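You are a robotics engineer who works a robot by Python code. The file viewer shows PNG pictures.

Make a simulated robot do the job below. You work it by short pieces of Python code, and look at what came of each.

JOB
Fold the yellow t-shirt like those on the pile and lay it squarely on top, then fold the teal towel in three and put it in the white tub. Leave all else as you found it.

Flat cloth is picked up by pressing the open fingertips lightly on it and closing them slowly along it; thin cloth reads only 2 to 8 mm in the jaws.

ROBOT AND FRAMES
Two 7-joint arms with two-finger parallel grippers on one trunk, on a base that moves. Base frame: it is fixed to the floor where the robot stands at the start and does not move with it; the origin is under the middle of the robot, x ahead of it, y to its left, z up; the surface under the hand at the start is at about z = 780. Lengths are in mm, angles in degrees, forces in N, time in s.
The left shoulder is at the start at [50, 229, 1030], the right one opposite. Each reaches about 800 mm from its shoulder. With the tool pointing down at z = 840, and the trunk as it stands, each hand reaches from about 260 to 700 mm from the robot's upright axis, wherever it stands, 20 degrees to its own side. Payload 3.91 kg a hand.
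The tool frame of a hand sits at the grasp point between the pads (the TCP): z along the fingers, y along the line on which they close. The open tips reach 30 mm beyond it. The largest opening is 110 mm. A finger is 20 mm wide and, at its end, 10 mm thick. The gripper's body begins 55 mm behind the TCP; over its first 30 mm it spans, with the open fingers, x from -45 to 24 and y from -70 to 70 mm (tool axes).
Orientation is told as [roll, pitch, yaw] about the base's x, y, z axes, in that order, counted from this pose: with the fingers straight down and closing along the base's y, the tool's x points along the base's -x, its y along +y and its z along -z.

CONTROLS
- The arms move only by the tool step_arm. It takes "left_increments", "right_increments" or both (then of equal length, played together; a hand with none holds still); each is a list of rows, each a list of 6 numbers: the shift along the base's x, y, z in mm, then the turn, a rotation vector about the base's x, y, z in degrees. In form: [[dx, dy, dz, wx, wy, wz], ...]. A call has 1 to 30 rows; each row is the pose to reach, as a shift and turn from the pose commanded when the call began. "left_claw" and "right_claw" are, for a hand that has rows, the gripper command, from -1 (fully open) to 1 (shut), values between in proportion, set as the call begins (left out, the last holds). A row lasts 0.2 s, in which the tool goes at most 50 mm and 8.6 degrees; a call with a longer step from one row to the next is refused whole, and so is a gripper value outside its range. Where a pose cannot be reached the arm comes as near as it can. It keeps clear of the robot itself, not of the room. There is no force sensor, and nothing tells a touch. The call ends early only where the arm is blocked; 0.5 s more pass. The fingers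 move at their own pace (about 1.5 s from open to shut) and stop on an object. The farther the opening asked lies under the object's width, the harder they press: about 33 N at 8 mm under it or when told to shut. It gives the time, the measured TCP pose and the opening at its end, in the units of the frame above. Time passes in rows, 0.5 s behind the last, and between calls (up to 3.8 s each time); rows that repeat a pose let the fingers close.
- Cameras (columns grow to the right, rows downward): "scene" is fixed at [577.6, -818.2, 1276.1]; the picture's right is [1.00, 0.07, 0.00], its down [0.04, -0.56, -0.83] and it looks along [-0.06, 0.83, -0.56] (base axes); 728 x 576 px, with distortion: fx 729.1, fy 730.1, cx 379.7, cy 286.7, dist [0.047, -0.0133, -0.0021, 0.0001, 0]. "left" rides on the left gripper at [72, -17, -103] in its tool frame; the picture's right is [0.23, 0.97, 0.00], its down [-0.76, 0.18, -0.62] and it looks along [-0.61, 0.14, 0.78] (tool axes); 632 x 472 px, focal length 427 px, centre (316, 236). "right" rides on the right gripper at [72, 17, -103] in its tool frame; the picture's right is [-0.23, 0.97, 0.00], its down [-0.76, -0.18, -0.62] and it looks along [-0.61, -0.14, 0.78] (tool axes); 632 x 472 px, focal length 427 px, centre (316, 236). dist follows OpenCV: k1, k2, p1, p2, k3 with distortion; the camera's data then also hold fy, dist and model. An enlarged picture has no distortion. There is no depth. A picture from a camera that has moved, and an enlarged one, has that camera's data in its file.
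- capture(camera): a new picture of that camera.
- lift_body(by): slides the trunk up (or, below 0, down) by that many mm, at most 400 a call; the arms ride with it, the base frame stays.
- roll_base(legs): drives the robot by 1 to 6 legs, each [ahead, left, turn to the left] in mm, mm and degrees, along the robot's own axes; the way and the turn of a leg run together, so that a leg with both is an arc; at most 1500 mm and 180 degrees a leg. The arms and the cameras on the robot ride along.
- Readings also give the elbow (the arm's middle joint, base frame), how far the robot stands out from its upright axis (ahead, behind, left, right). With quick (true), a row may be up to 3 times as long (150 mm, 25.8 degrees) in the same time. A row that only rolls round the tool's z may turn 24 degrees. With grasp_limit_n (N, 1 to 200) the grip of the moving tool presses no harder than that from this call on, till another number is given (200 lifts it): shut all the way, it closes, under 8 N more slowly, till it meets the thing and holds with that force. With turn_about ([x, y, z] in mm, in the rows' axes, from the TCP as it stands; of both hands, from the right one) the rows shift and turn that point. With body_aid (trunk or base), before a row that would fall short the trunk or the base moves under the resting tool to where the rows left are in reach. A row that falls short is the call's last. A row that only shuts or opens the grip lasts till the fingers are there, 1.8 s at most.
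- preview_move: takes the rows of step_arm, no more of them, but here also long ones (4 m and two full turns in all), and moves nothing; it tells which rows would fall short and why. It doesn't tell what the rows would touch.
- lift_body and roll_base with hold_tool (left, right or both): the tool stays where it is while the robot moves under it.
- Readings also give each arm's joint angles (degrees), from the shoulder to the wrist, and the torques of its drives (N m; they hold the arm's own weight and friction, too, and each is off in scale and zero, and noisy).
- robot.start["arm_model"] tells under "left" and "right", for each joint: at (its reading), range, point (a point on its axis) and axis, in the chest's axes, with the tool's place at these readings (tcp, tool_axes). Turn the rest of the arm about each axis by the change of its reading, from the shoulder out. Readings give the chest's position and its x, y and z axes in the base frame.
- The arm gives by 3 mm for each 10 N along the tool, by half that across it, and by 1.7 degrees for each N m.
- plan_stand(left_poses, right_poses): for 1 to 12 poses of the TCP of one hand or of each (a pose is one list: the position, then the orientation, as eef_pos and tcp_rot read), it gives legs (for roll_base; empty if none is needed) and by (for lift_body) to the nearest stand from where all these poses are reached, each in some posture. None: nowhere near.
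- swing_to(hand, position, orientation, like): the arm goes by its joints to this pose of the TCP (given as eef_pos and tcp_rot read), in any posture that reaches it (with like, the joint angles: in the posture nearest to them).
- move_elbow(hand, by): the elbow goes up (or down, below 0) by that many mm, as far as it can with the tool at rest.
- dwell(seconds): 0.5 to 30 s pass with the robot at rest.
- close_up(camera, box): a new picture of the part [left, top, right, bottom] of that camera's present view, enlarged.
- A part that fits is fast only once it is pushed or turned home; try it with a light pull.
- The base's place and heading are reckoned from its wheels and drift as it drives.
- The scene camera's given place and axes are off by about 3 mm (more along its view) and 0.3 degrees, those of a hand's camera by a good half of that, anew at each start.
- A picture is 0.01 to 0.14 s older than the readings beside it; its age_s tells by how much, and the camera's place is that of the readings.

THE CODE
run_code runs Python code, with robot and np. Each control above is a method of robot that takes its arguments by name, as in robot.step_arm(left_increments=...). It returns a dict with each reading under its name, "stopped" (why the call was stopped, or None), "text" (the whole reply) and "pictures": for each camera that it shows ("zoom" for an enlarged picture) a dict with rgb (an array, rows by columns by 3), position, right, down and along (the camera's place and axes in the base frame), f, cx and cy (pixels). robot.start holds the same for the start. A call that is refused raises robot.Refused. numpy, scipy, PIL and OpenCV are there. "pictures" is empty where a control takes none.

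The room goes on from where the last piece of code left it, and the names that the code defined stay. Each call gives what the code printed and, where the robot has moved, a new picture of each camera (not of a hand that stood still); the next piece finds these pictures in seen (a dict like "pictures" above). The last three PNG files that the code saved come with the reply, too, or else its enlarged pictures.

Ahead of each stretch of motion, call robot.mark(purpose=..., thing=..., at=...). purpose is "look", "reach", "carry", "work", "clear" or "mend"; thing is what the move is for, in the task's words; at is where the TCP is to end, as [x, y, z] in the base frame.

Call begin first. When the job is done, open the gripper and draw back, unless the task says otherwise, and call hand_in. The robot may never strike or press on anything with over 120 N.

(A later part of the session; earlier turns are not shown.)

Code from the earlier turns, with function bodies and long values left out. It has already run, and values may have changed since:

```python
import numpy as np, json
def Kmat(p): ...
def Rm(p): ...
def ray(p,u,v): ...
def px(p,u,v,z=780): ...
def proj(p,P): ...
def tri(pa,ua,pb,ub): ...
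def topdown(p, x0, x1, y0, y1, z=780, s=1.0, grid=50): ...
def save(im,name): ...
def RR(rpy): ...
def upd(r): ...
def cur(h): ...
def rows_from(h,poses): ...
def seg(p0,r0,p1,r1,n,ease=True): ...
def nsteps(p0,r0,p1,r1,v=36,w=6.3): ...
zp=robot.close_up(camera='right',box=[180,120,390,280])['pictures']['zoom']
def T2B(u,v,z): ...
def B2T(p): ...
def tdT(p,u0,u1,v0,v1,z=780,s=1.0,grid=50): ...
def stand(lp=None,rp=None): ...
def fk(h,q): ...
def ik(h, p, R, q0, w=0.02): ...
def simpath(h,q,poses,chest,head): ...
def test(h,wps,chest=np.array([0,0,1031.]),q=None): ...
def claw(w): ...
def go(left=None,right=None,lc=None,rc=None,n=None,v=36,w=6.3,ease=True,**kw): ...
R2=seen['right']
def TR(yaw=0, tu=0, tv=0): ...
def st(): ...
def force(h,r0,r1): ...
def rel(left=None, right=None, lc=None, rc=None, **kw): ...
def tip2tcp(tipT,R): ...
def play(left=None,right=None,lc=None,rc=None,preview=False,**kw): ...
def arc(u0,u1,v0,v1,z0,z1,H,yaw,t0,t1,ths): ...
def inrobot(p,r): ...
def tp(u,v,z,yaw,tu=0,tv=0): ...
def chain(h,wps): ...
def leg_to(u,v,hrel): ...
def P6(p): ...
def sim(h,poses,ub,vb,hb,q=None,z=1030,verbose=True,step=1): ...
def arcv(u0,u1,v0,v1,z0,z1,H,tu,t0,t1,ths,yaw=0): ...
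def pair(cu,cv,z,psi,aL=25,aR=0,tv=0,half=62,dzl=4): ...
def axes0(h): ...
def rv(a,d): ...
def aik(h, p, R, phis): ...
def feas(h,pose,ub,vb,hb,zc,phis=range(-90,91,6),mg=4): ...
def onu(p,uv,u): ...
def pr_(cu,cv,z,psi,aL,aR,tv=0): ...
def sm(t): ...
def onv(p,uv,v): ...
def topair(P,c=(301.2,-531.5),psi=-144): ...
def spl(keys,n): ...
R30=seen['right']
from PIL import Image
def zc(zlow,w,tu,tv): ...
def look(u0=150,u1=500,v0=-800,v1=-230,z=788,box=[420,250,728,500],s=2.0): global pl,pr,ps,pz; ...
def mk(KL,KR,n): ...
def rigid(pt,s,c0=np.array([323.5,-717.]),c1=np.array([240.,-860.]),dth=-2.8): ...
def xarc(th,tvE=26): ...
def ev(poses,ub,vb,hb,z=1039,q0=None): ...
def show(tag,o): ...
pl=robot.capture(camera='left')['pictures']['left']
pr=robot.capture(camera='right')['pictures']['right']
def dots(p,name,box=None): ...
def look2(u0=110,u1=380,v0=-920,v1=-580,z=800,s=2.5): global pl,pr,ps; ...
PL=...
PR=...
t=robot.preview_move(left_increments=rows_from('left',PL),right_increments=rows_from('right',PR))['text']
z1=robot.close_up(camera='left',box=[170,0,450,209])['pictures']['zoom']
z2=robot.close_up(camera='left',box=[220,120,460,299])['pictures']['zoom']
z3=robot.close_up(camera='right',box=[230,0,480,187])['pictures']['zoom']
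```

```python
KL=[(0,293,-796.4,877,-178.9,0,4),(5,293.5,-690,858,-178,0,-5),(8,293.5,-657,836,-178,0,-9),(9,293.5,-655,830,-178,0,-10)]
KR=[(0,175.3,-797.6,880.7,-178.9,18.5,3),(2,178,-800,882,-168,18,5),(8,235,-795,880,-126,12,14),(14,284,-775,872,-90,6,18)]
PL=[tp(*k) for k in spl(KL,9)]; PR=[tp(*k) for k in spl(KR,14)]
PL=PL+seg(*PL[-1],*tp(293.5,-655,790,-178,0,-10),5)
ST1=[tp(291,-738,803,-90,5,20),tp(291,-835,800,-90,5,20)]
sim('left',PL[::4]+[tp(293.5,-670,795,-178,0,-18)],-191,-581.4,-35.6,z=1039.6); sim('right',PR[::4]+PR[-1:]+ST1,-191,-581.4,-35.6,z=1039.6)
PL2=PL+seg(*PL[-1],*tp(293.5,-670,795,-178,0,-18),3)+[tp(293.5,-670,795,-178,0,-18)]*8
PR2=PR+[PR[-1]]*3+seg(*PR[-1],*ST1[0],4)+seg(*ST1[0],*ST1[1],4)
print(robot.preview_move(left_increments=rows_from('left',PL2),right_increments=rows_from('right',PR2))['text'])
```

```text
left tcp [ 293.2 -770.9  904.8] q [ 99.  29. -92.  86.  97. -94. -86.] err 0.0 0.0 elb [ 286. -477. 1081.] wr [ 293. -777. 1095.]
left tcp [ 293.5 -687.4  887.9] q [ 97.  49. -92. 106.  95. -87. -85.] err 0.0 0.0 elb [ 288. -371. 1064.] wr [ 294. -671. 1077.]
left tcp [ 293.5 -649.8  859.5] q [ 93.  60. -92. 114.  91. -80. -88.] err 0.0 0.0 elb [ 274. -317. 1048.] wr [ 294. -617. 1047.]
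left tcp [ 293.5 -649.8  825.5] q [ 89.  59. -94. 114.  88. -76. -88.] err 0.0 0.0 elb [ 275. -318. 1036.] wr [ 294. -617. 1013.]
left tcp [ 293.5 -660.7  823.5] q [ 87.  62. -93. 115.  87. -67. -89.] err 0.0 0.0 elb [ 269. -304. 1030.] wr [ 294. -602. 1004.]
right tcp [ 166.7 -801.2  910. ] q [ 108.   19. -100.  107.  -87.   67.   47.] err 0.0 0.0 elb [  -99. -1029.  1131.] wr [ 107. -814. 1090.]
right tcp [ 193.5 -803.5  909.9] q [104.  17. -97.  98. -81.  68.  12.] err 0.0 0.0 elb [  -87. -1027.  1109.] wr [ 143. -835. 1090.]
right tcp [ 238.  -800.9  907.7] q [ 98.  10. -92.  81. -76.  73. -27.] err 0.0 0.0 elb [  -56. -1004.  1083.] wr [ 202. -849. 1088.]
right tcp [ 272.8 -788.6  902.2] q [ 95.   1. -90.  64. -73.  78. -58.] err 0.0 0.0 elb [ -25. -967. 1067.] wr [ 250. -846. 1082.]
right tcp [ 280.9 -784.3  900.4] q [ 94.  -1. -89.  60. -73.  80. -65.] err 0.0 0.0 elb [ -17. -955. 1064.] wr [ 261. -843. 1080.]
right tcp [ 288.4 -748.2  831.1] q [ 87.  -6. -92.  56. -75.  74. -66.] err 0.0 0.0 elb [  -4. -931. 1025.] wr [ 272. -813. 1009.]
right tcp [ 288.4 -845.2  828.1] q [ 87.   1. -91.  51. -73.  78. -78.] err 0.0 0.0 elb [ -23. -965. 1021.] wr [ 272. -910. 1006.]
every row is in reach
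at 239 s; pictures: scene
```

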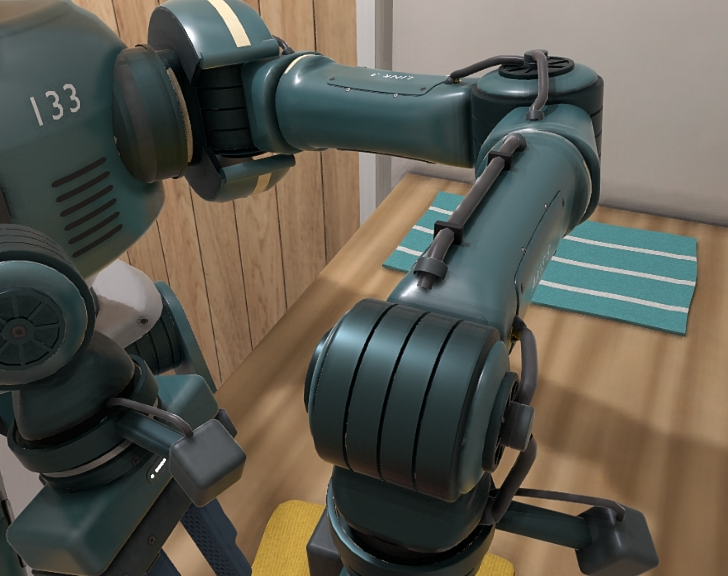

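```python
pl0,pr0=pl,pr
KL=[(0,293,-796.4,877,-178.9,0,4),(6,293.5,-700,860,-178,0,-5),(11,293.5,-660,840,-178,0,-9),(14,293.5,-655,832,-178,0,-10)]
PL=[tp(*k) for k in spl(KL,14)]
t=robot.preview_move(left_increments=rows_from('left',PL),right_increments=rows_from('right',PR))['text']; print(t)
if t.startswith('every row'):
    robot.mark(purpose='reach',thing='yellow t-shirt (cross fold and bunched hem corner)',at=[float(x) for x in PL[-1][0]])
    r=play(left=PL,right=PR,lc=40,rc=14); st(); look2(z=803)
```

```text
every row is in reach
left tcp [ 293.3 -650.5  864. ] tip [ 293.4 -655.7  834.4] rot [   9.9   -0.2 -177.8] w 40.5 elb [ 274.1 -316.7 1047.6] q [ 93.  59. -92. 114.  92. -80. -87.]
right tcp [ 281.6 -784.5  900.4] tip [ 284.4 -775.2  872. ] rot [  5.8  17.9 -89. ] w 14.4 elb [ -13.9 -953.9 1064.3] q [ 94.  -2. -89.  59. -73.  80. -66.]
stopped None clock 242.0 chest [-190.8 -581.4 1040.2]
at 242 s; pictures: scene, right, left, tl.png, tr.png
```

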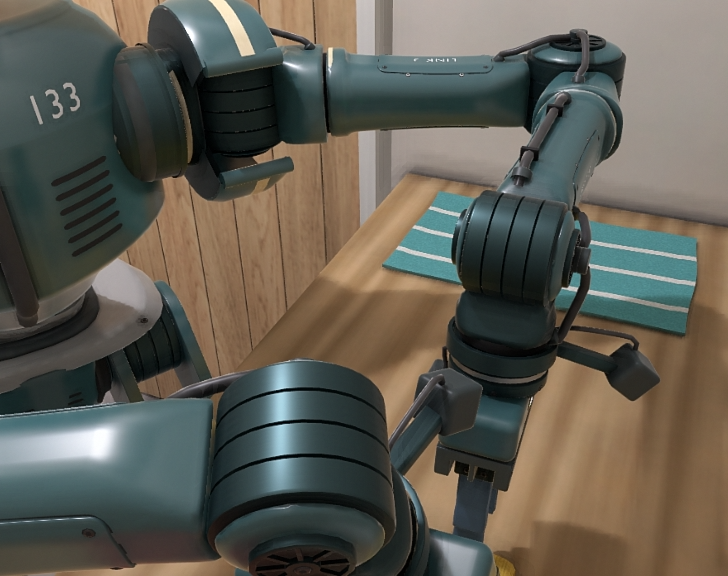

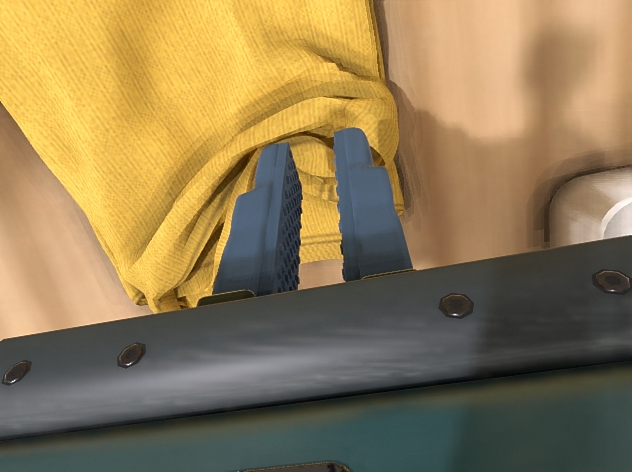

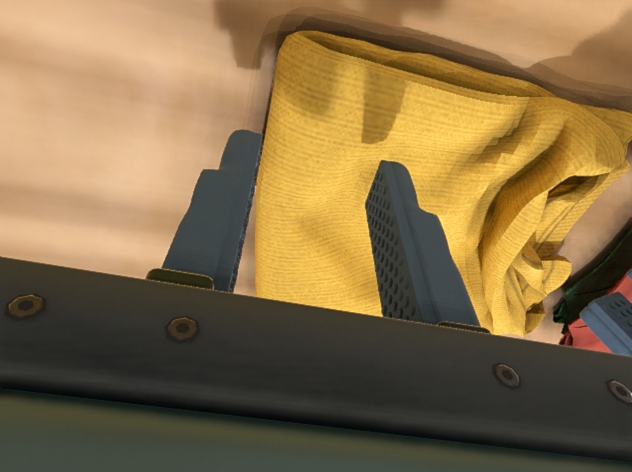

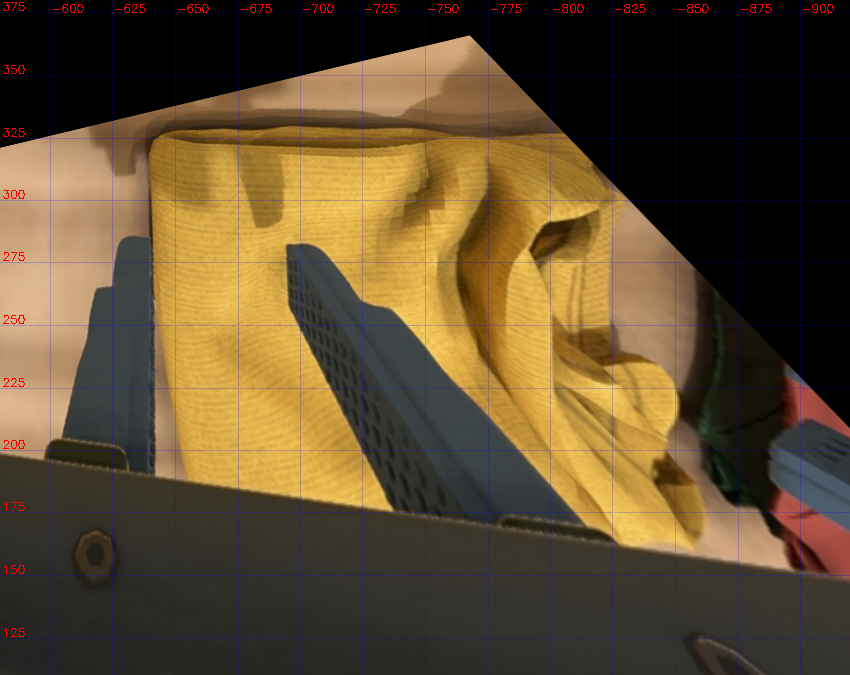

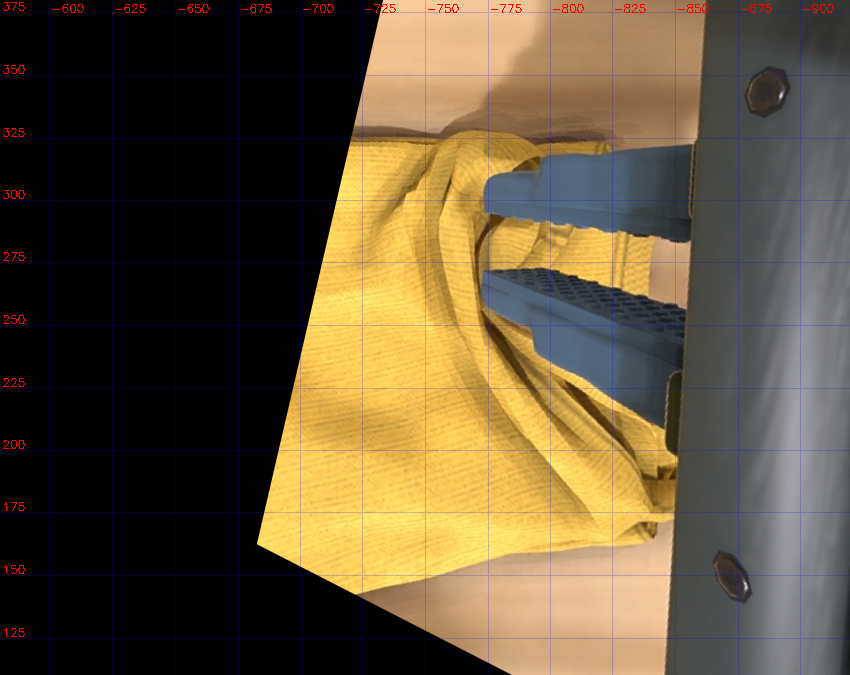

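```python
for a,b in [((301,76),(578,175)),((329,65),(614,175)),((288,80),(547,192))]:
    P,e=tri(pl0,a,pl,b); print(B2T(P),round(e,1))
z1=robot.close_up(camera='left',box=[400,60,632,233])['pictures']['zoom']; Image.fromarray(z1['rgb']).save('a.png')
z2=robot.close_up(camera='left',box=[420,180,632,338])['pictures']['zoom']; Image.fromarray(z2['rgb']).save('b.png')
z3=robot.close_up(camera='right',box=[120,40,420,264])['pictures']['zoom']; Image.fromarray(z3['rgb']).save('c.png')
```

```text
[ 300.9 -782.5  819.1] 3.3
[ 308.8 -793.   825.5] 7.1
[ 292.2 -776.3  815.2] 11.2
at 242 s; pictures: a.png, b.png, c.png
```

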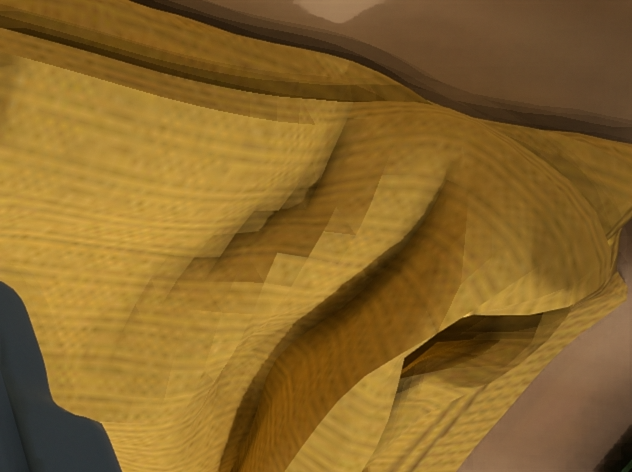

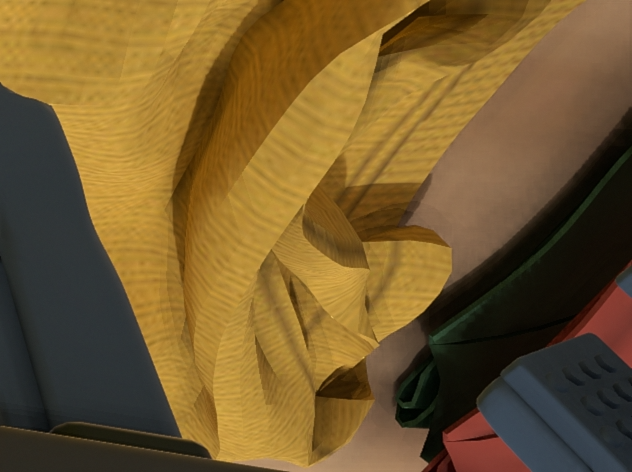

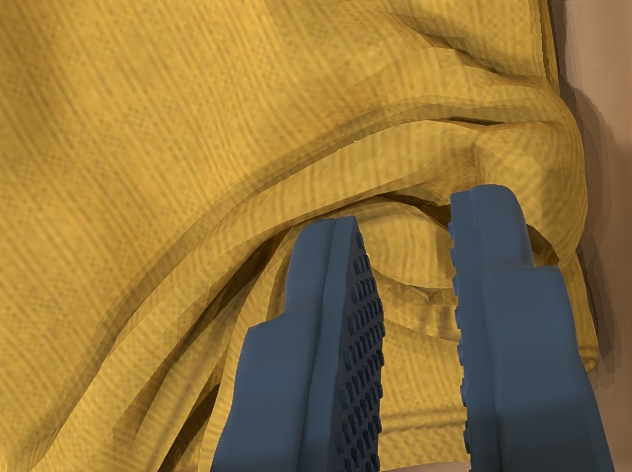

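```python
PL=[tp(293.5,-655.5,z,-178,0,-10) for z in (820,806,796,790,788)]
PR=[tp(*k) for k in spl([(0,284.4,-775.2,872,-89,6,18),(3,287,-745,842,-89,5,20),(5,288,-737,824,-89,5,21)],5)]
t=robot.preview_move(left_increments=rows_from('left',PL),right_increments=rows_from('right',PR))['text']; print(t)
if t.startswith('every row'):
    robot.mark(purpose='reach',thing='yellow t-shirt (pinch the cross fold)',at=[float(x) for x in tp(293.5,-672,790,-178,0,-10)[0]])
    r0=play(left=PL,right=PR,lc=40,rc=14); st()
```

```text
every row is in reach
left tcp [ 295.3 -650.2  817.1] tip [ 295.4 -655.3  787.5] rot [   9.9   -0.2 -177.9] w 40.5 elb [ 276.6 -319.1 1036.9] q [ 90.  59. -96. 114.  87. -74. -88.]
right tcp [ 287.2 -748.   850.7] tip [ 289.7 -737.4  822.7] rot [  5.4  20.6 -88.4] w 14.4 elb [  -4.6 -935.1 1031.4] q [ 89.  -6. -90.  57. -74.  76. -66.]
stopped None clock 243.4 chest [-190.6 -582.  1037.3]
at 244 s; pictures: scene, right, left
```

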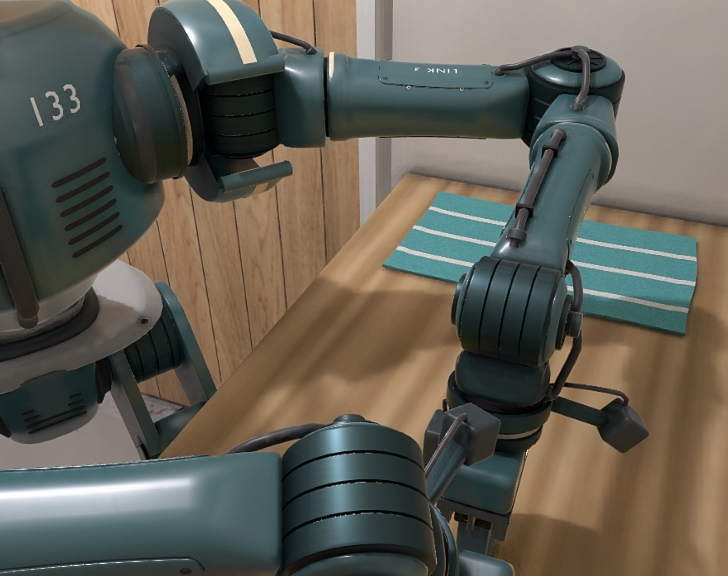

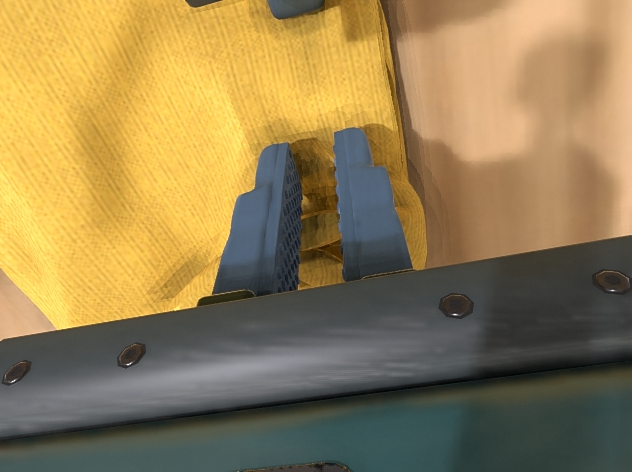

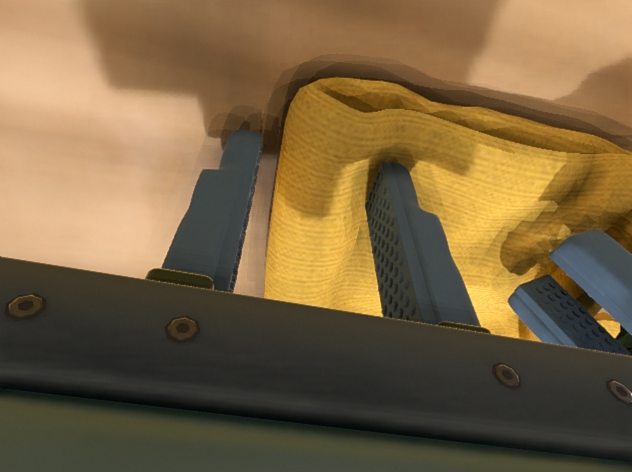

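```python
r1=rel(left=[[0,-6,0]],lc=28); print(force('left',r0,r1))
r2=rel(left=[[0,-6,0.5]],lc=16); print(force('left',r0,r2))
r3=rel(left=[[0,-4.5,1],[0,-4.5,1.5]],lc=0); st(); print(force('left',r0,r3))
```

```text
[ 0.6  0.5 -1.3]
[ 0.6  0.3 -0.9]
left tcp [ 295.2 -665.8  821.9] tip [ 295.1 -671.2  792.4] rot [  10.3   -0.6 -177.9] w 7.0 elb [ 277.4 -333.3 1036.6] q [ 90.  56. -95. 112.  88. -75. -87.]
right tcp [ 287.  -748.2  851. ] tip [ 289.5 -737.7  823. ] rot [  5.4  20.6 -88.4] w 14.4 elb [  -4.4 -933.3 1032.5] q [ 89.  -6. -90.  57. -74.  76. -66.]
stopped None clock 246.2 chest [-190.9 -582.  1037.3]
[-0.6  1.   1.3]
at 246 s; pictures: scene, left
```

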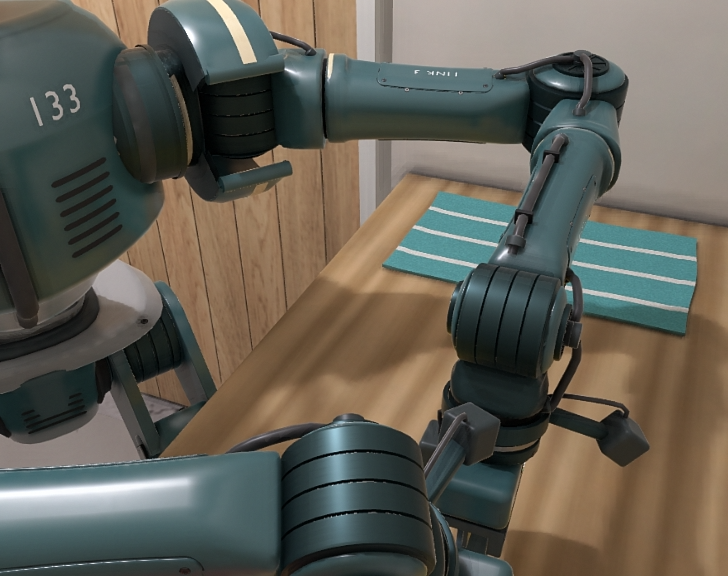

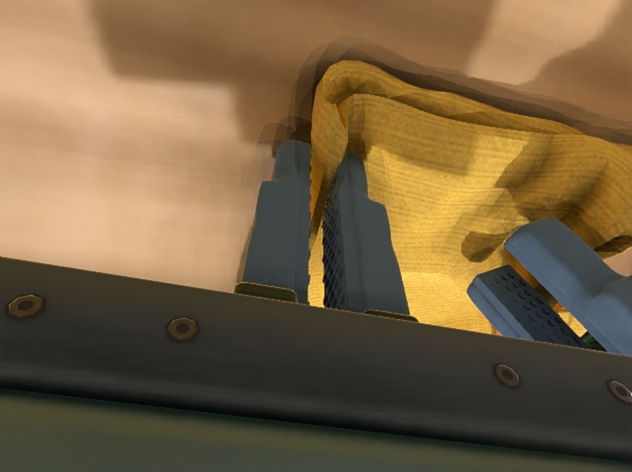

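```python
PR=[tp(u,v,z,-88.4,tu,tv) for u,v,z,tu,tv in ((290,-737,812,4,21),(290.5,-741,805,3,21),(291,-756,804,3,21),(292,-775,804,3,20),(293,-795,803,3,19),(294,-815,803,3,18),(295,-832,803,3,17),(296,-844,808,3,16),(295,-848,826,4,15),(288,-845,855,6,13),(278,-838,876,8,11))]
t=robot.preview_move(right_increments=rows_from('right',PR))['text']; print(t)
if t.startswith('every row'):
    robot.mark(purpose='mend',thing='yellow t-shirt (smooth the curled hem)',at=[float(x) for x in PR[7][0]])
    r=play(right=PR); st(); look2(z=803)
```

```text
every row is in reach
left tcp [ 294.8 -665.8  821.7] tip [ 294.7 -671.2  792.2] rot [  10.3   -0.6 -177.8] w 7.0 elb [ 279.6 -336.3 1038.2] q [ 90.  56. -95. 112.  88. -74. -87.]
right tcp [ 274.7 -844.   907.9] tip [ 279.1 -838.3  878.8] rot [  8.9  10.7 -87. ] w 14.4 elb [ -35.7 -982.  1078.2] q [ 97.   5. -92.  64. -76.  80. -69.]
stopped None clock 249.0 chest [-190.4 -581.8 1039.2]
at 249 s; pictures: scene, right, tl.png, tr.png
```

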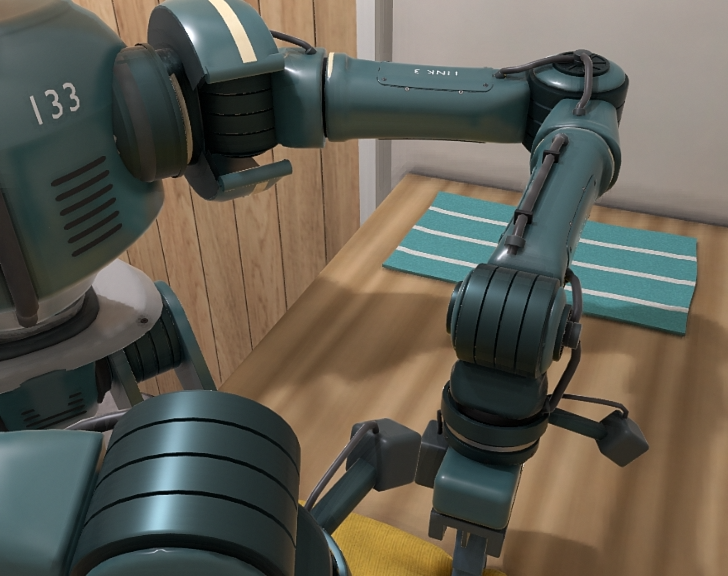

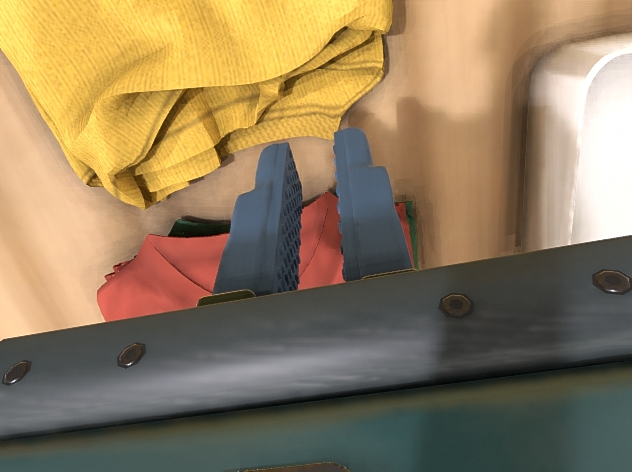

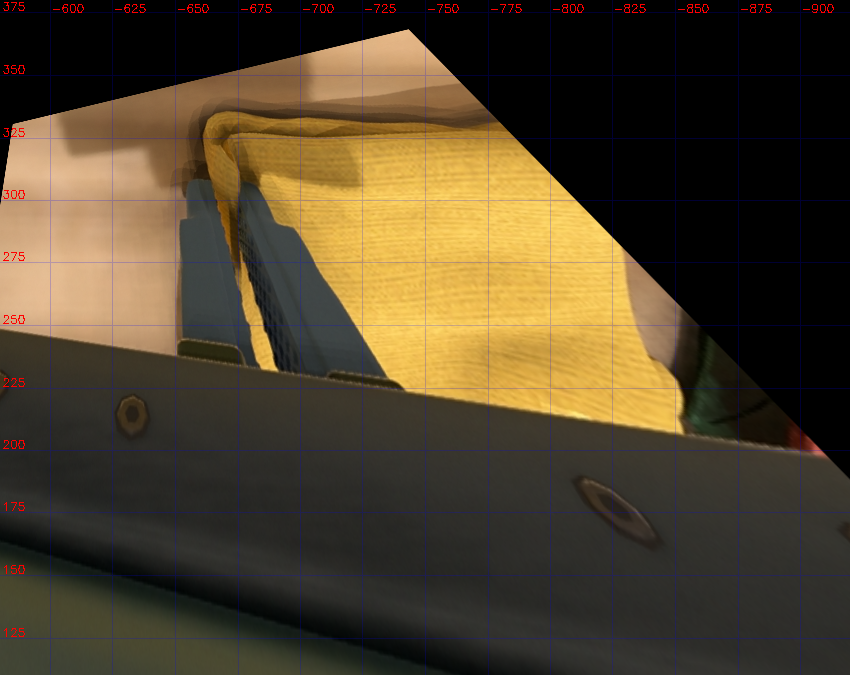

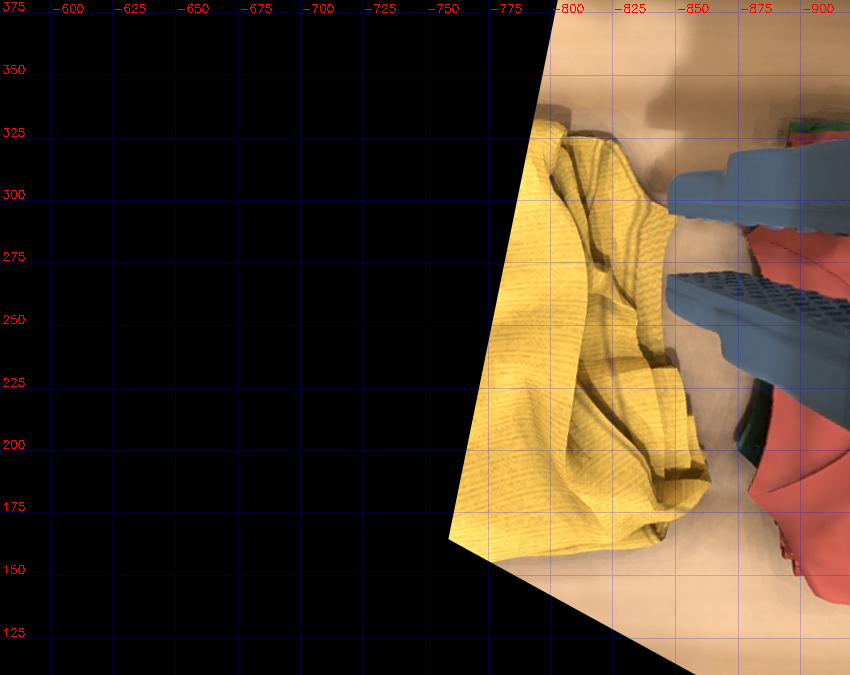

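```python
z1=robot.close_up(camera='right',box=[30,0,410,284])['pictures']['zoom']; Image.fromarray(z1['rgb']).save('a.png')
z2=robot.close_up(camera='left',box=[280,20,632,283])['pictures']['zoom']; Image.fromarray(z2['rgb']).save('b.png')
print(B2T(pl['position']),B2T(pr['position']))
# height of the hem's fold edge: where the two views agree
for z in (800,810,820):
    print(z,[np.round(B2T(px(pr,*uv,z=z))[:2]).tolist() for uv in [(330,42),(290,76),(230,86),(170,88)]])
Image.fromarray(pl['rgb']).save('c.png')
```

```text
[ 367.2 -628.2  920.5] [ 273.  -793.  1024.5]
800 [[301.0, -805.0], [279.0, -816.0], [249.0, -814.0], [221.0, -809.0]]
810 [[300.0, -805.0], [279.0, -815.0], [250.0, -813.0], [223.0, -808.0]]
820 [[299.0, -804.0], [278.0, -814.0], [251.0, -812.0], [225.0, -807.0]]
at 249 s; pictures: a.png, b.png, c.png
```

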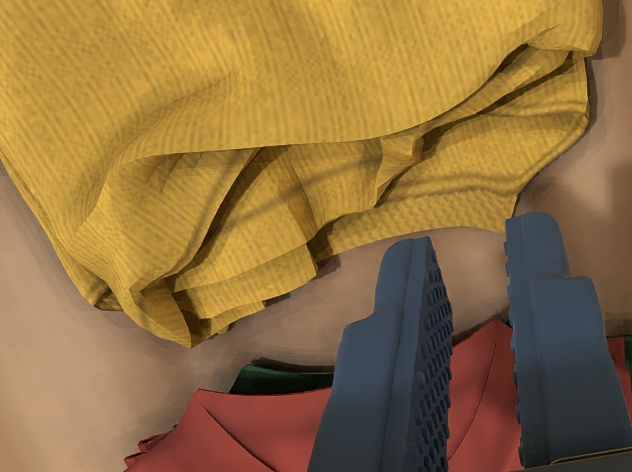

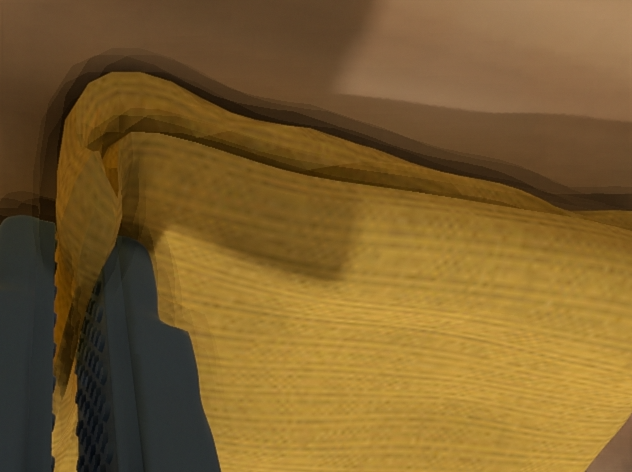

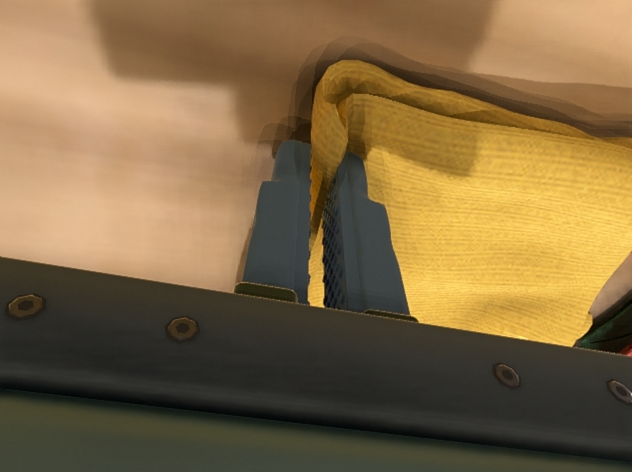

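```python
KR=[(0,279.1,-838.3,878.8,-87,8.5,11),(4,232,-815,878,-110,13,8),(9,188,-750,866,-145,17,0),(13,173,-680,846,-172,19,-8),(15,172,-661,834,-178,19,-10)]
PR=[tp(*k) for k in spl(KR,15)]
GR=tp(173,-660,791,-178,19,-10)
sim('right',PR[::4]+[GR],-190.5,-582,-35.6,z=1039)
t=robot.preview_move(right_increments=rows_from('right',PR+seg(*PR[-1],*GR,3)))['text']; print(t)
if t.startswith('every row'):
    robot.mark(purpose='reach',thing='yellow t-shirt (near end of the cross fold)',at=[float(x) for x in GR[0]])
    r=play(right=PR,rc=40); st(); look2(z=797)
```

```text
right tcp [ 261.2 -840.1  907.8] q [ 98.   8. -92.  71. -77.  78. -61.] err 0.0 0.0 elb [ -47. -994. 1081.] wr [ 229. -875. 1092.]
right tcp [ 214.6 -809.1  906. ] q [102.  13. -95.  91. -83.  72. -21.] err 0.0 0.0 elb [  -69. -1015.  1099.] wr [ 169. -831. 1089.]
right tcp [ 179.2 -750.   894.7] q [105.   8. -98. 103. -91.  72.  26.] err 0.0 0.0 elb [ -53. -990. 1118.] wr [ 124. -750. 1076.]
right tcp [ 163.3 -675.9  874.1] q [ 107.   -7. -100.  103.  -97.   78.   68.] err 0.0 0.0 elb [ -10. -920. 1124.] wr [ 102. -650. 1052.]
right tcp [ 163.3 -654.9  818.9] q [ 102.  -14. -106.   99. -103.   76.   79.] err 0.0 0.0 elb [   8. -891. 1094.] wr [ 102. -622.  996.]
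every row is in reach
left tcp [ 294.8 -665.9  821.8] tip [ 294.7 -671.3  792.3] rot [  10.3   -0.6 -177.8] w 6.9 elb [ 279.6 -336.3 1038.2] q [ 90.  56. -95. 112.  88. -74. -87.]
right tcp [ 162.6 -657.3  859.9] tip [ 172.4 -662.3  832. ] rot [  10.7   18.7 -176.6] w 40.6 elb [   0.1 -895.6 1124.4] q [ 108.  -12. -102.  101.  -97.   77.   78.]
stopped None clock 252.4 chest [-190.4 -581.8 1039.4]
at 252 s; pictures: scene, right, tl.png, tr.png
```

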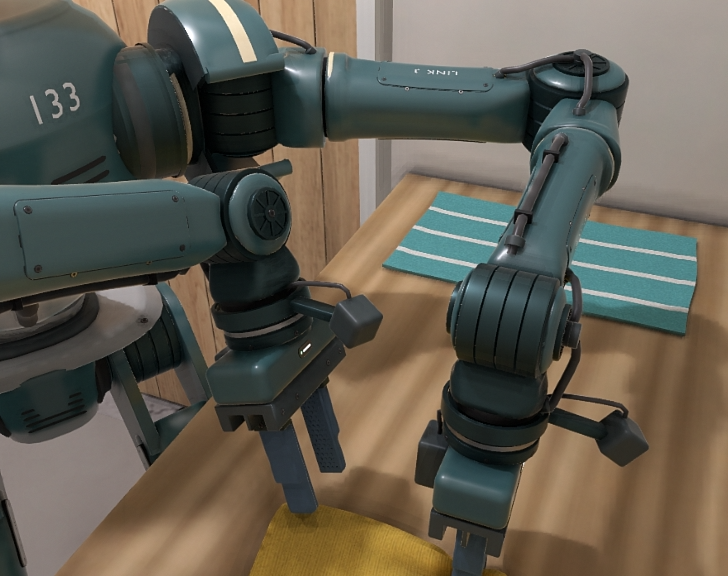

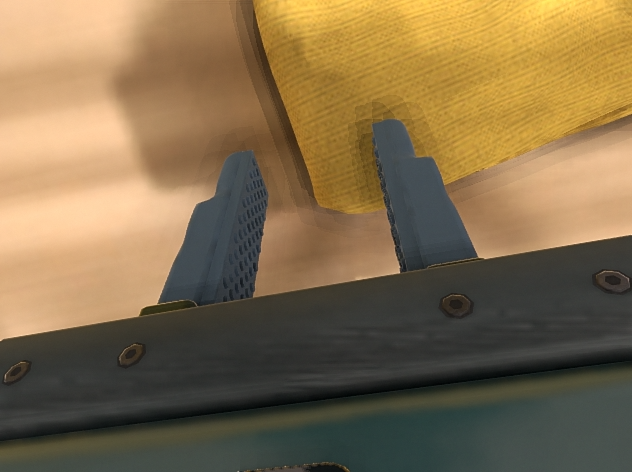

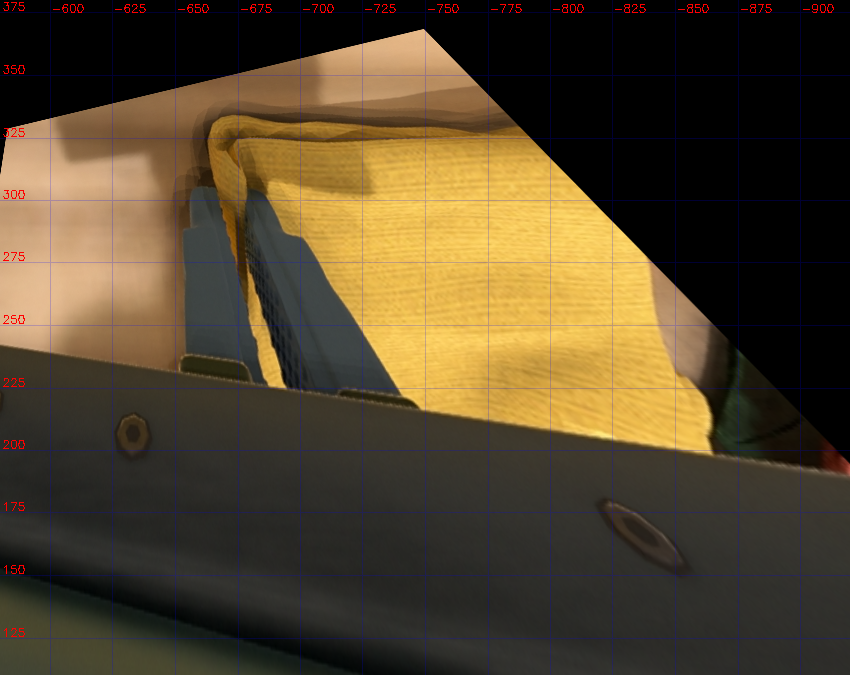

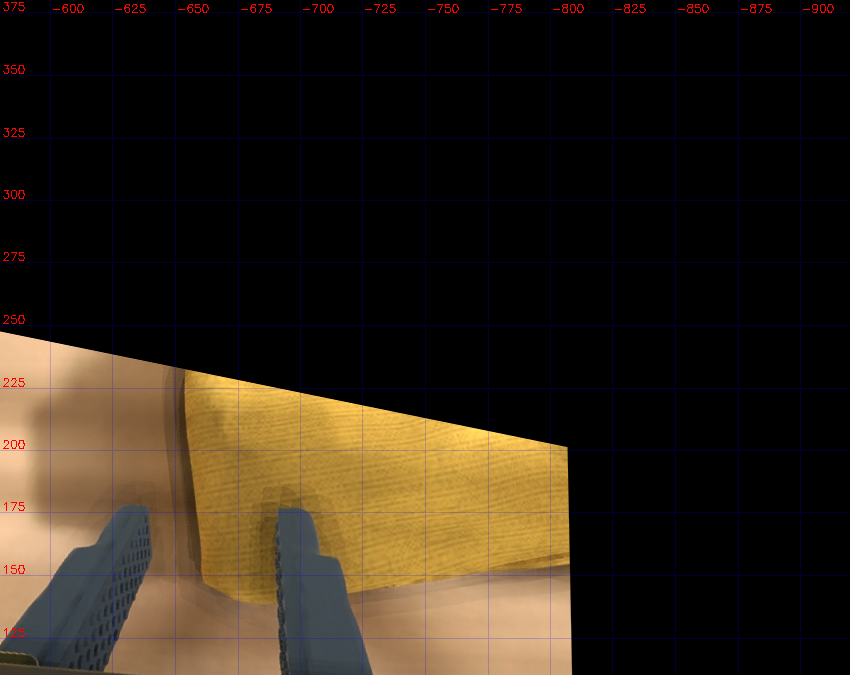

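```python
PR=[tp(172,v,z,-177,19,-10) for v,z in ((-666,820),(-669.5,806),(-670.5,796),(-670.5,790.5))]
r0=play(right=PR,rc=40); st()
```

```text
left tcp [ 294.7 -665.9  821.8] tip [ 294.6 -671.3  792.3] rot [  10.3   -0.6 -177.8] w 6.9 elb [ 279.6 -336.3 1038.2] q [ 90.  56. -95. 112.  88. -74. -87.]
right tcp [ 160.7 -665.2  819.7] tip [ 170.5 -670.4  791.8] rot [  11.6   18.4 -174.9] w 40.6 elb [   5.5 -895.4 1104.7] q [ 104.  -13. -107.  101. -102.   74.   79.]
stopped None clock 253.7 chest [-190.5 -581.9 1039.4]
at 254 s; pictures: scene, right
```

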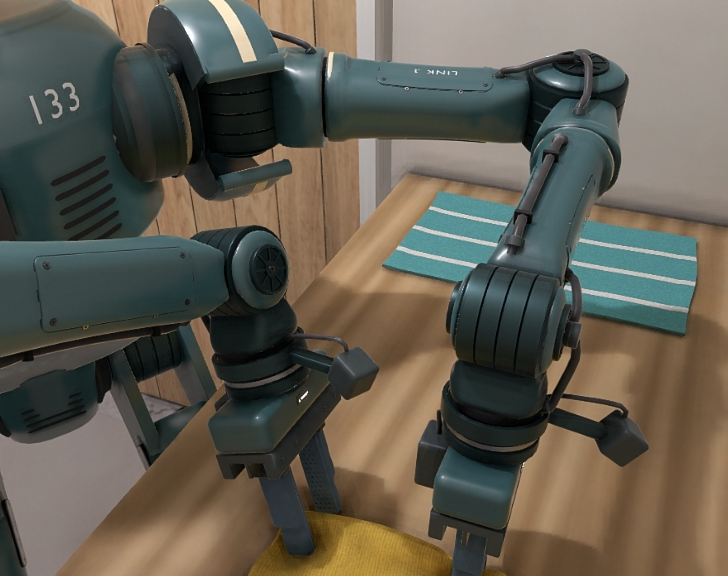

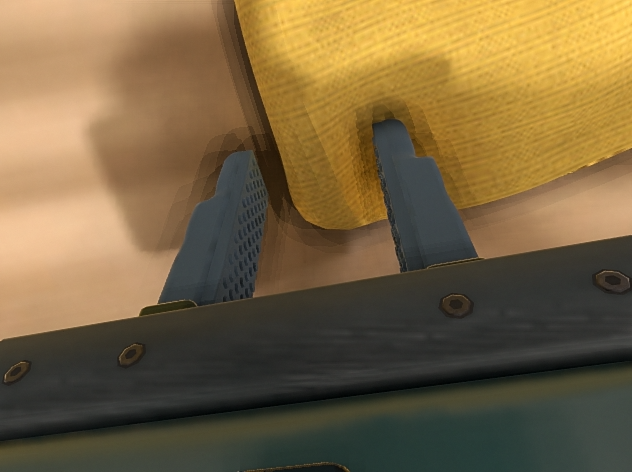

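```python
robot.mark(purpose='reach',thing='yellow t-shirt (pinch the cross fold, near end)',at=[float(x) for x in tp(171,-686,794,-177,19,-10)[0]])
r1=rel(right=[[0.3,-6,-0.5]],rc=28); print(force('right',r0,r1))
r2=rel(right=[[0.3,-6,0.5]],rc=16); print(force('right',r0,r2))
r3=rel(right=[[0.3,-4.5,1],[0.3,-4.5,1.5]],rc=0); st(); print(force('right',r0,r3))
look2(z=797)
```

```text
[-1.1  1.3  1.2]
[-0.1  1.5  1.6]
left tcp [ 294.6 -666.3  821.1] tip [ 294.5 -671.7  791.6] rot [  10.3   -0.6 -177.8] w 6.9 elb [ 279.6 -336.3 1038.2] q [ 90.  56. -95. 112.  88. -74. -87.]
right tcp [ 162.5 -681.9  822.6] tip [ 172.4 -687.   794.8] rot [  11.6   18.7 -174.8] w 7.5 elb [  -0.3 -908.6 1110. ] q [ 104.  -10. -108.  103. -102.   73.   77.]
stopped None clock 255.9 chest [-190.7 -581.9 1039.4]
[-0.4  1.   3.3]
at 256 s; pictures: scene, right, tl.png, tr.png
```

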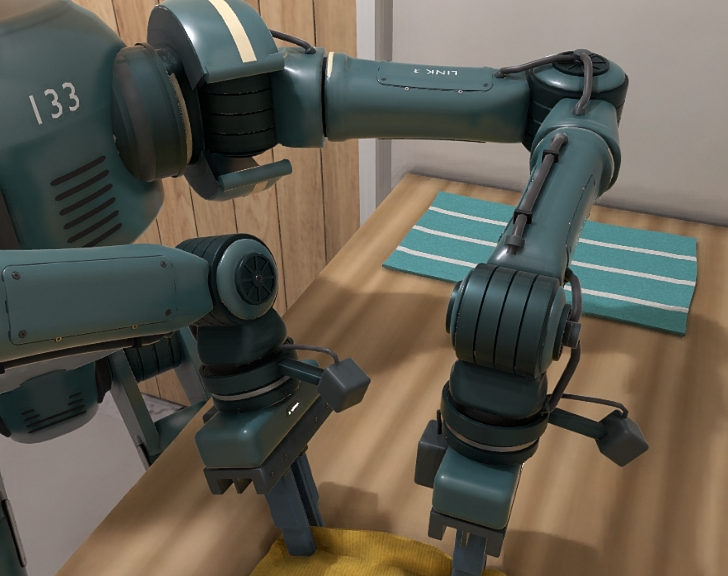

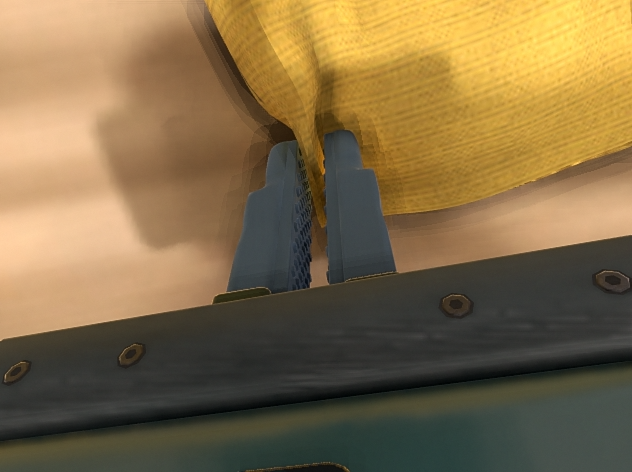

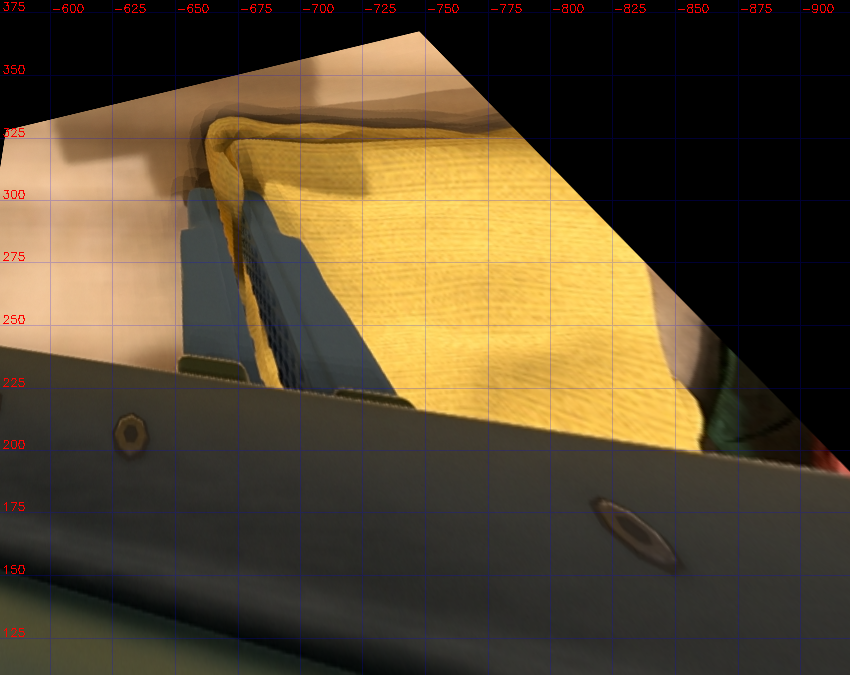

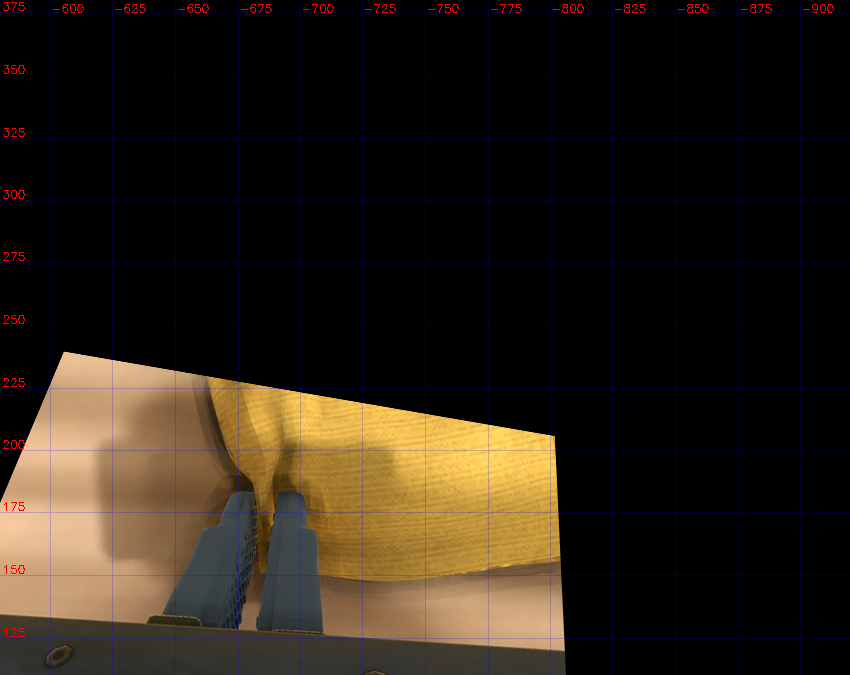

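```python
print('red near tip',B2T(px(pr0,497,84,z=805)),'red near shoulder',B2T(px(pr0,556,158,z=803)),B2T(px(pr0,630,152,z=803)))
print('red far tip',B2T(px(pl0,474,160,z=805)),'far shoulder',B2T(px(pl0,569,105,z=805)),B2T(px(pl0,630,120,z=805)),'hem far',B2T(px(pl0,553,86,z=798)),'green far',B2T(px(pl0,567,60,z=788)))
# any stored pictures that show the whole pile?
names=[k for k,v in globals().items() if isinstance(v,dict) and 'rgb' in v]
for k in names:
    p=globals()[k]; uv=proj(p,np.array([T2B(250,-1090,806),T2B(250,-900,806)])); H_,W_=p['rgb'].shape[:2]
    d=(T2B(250,-1000,806)-np.array(p['position']))@np.array(p['along'])
    if d>0 and 0<uv[0,0]<W_ and 0<uv[0,1]<H_: print(k,np.round(uv).tolist(),B2T(p['position']))
```

```text
red near tip [ 186.5 -879.1  805. ] red near shoulder [ 146.1 -906.2  803. ] [ 143.8 -939.8  803. ]
red far tip [ 280.5 -880.9  805. ] far shoulder [ 319.7 -910.1  805. ] [ 321.  -941.8  805. ] hem far [ 324.3 -901.5  798. ] green far [ 335.3 -906.   788. ]
L1 [[251.0, 251.0], [323.0, 183.0]] [ -34.6 -586.7 1211.5]
zp [[216.0, 386.0], [428.0, 187.0]] [ -34.6 -586.7 1211.5]
R2 [[482.0, 354.0], [481.0, 182.0]] [ 181.6 -732.7 1043.7]
R3 [[509.0, 462.0], [528.0, 296.0]] [ 183.1 -723.1  952.7]
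R5 [[396.0, 407.0], [361.0, 248.0]] [ 360.8 -726.5  975.7]
R6 [[307.0, 446.0], [231.0, 302.0]] [ 343.7 -724.3  984.1]
R9 [[287.0, 459.0], [207.0, 326.0]] [ 333.5 -708.3  998.6]
L16 [[518.0, 358.0], [459.0, 299.0]] [ 406.9 -435.4 1176.3]
R29 [[324.0, 433.0], [277.0, 330.0]] [ 352.  -616.3 1046.4]
R30 [[470.0, 303.0], [366.0, 136.0]] [ 290.  -779.1 1066.4]
at 256 s; pictures: none, as the robot has not moved
```

```python
def two(uL,vL,zL,uR,vR,zR,tv,aL=0,aR=19,yaw=-178):
    return (tp(uL,vL,zL,yaw,aL,tv),tp(uR,vR,zR,yaw,aR,tv))
P=[two(295,-715,850,173,-726,846,20),two(297,-800,888,175,-805,882,16),two(301,-900,895,179,-900,889,10,2),two(305,-990,880,183,-985,877,5,3,20),two(308,-1050,850,186,-1043,850,2,4,21),two(309,-1066,822,187,-1058,824,0,4,21),two(310,-1090,850,188,-1082,850,-6,4,21)]
for ub,vb,hb in [(-200,-640,-47),(-200,-660,-45),(-200,-680,-45),(-205,-660,-50),(-205,-640,-53),(-208,-660,-54),(-208,-675,-58),(-197,-680,-42),(-197,-700,-45)]:
    show((ub,vb,hb),ev(P,ub,vb,hb))
```

```text
(-200, -640, -47) l err 4 j2 -11..56 j4 8..106 j7 -112..-81 elbv -794..-490 | r err 0 j2 -4..19 j4 79..96 j7 13..52 elbv -1107..-1028
(-200, -660, -45) l err 0 j2 -12..56 j4 8..107 j7 -113..-82 elbv -804..-490 | r err 0 j2 -5..21 j4 84..97 j7 18..57 elbv -1132..-1040
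(-200, -680, -45) l err 0 j2 2..60 j4 35..110 j7 -100..-83 elbv -779..-490 | r err 0 j2 -8..20 j4 86..97 j7 22..59 elbv -1149..-1047
(-205, -660, -50) l err 0 j2 7..65 j4 35..111 j7 -100..-81 elbv -778..-490 | r err 0 j2 -11..12 j4 76..92 j7 13..51 elbv -1111..-1025
(-205, -640, -53) l err 0 j2 7..66 j4 31..111 j7 -101..-80 elbv -780..-490 | r err 0 j2 -11..8 j4 69..90 j7 7..46 elbv -1080..-1009
(-208, -660, -54) l err 0 j2 16..72 j4 45..114 j7 -95..-80 elbv -772..-490 | r err 0 j2 -15..6 j4 70..88 j7 9..47 elbv -1092..-1013
(-208, -675, -58) l err 0 j2 28..82 j4 59..119 j7 -89..-79 elbv -768..-490 | r err 0 j2 -21..-1 j4 66..84 j7 8..46 elbv -1088..-1007
(-197, -680, -42) l err 0 j2 -6..55 j4 24..108 j7 -106..-83 elbv -788..-490 | r err 0 j2 -5..25 j4 91..101 j7 24..63 elbv -1160..-1054
(-197, -700, -45) l err 0 j2 9..64 j4 47..114 j7 -95..-82 elbv -772..-490 | r err 0 j2 -11..19 j4 89..98 j7 26..62 elbv -1167..-1054
at 256 s; pictures: none, as the robot has not moved
```

```python
a=tdT(R2,100,400,-1150,-830,z=804,s=2,grid=25); b=tdT(R30,100,400,-1150,-830,z=804,s=2,grid=25); c=tdT(zp,100,400,-1150,-830,z=804,s=2,grid=25)
save(np.hstack([a,b]),'a.png'); save(c,'b.png')
```

```text
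at 256 s; pictures: a.png, b.png
```

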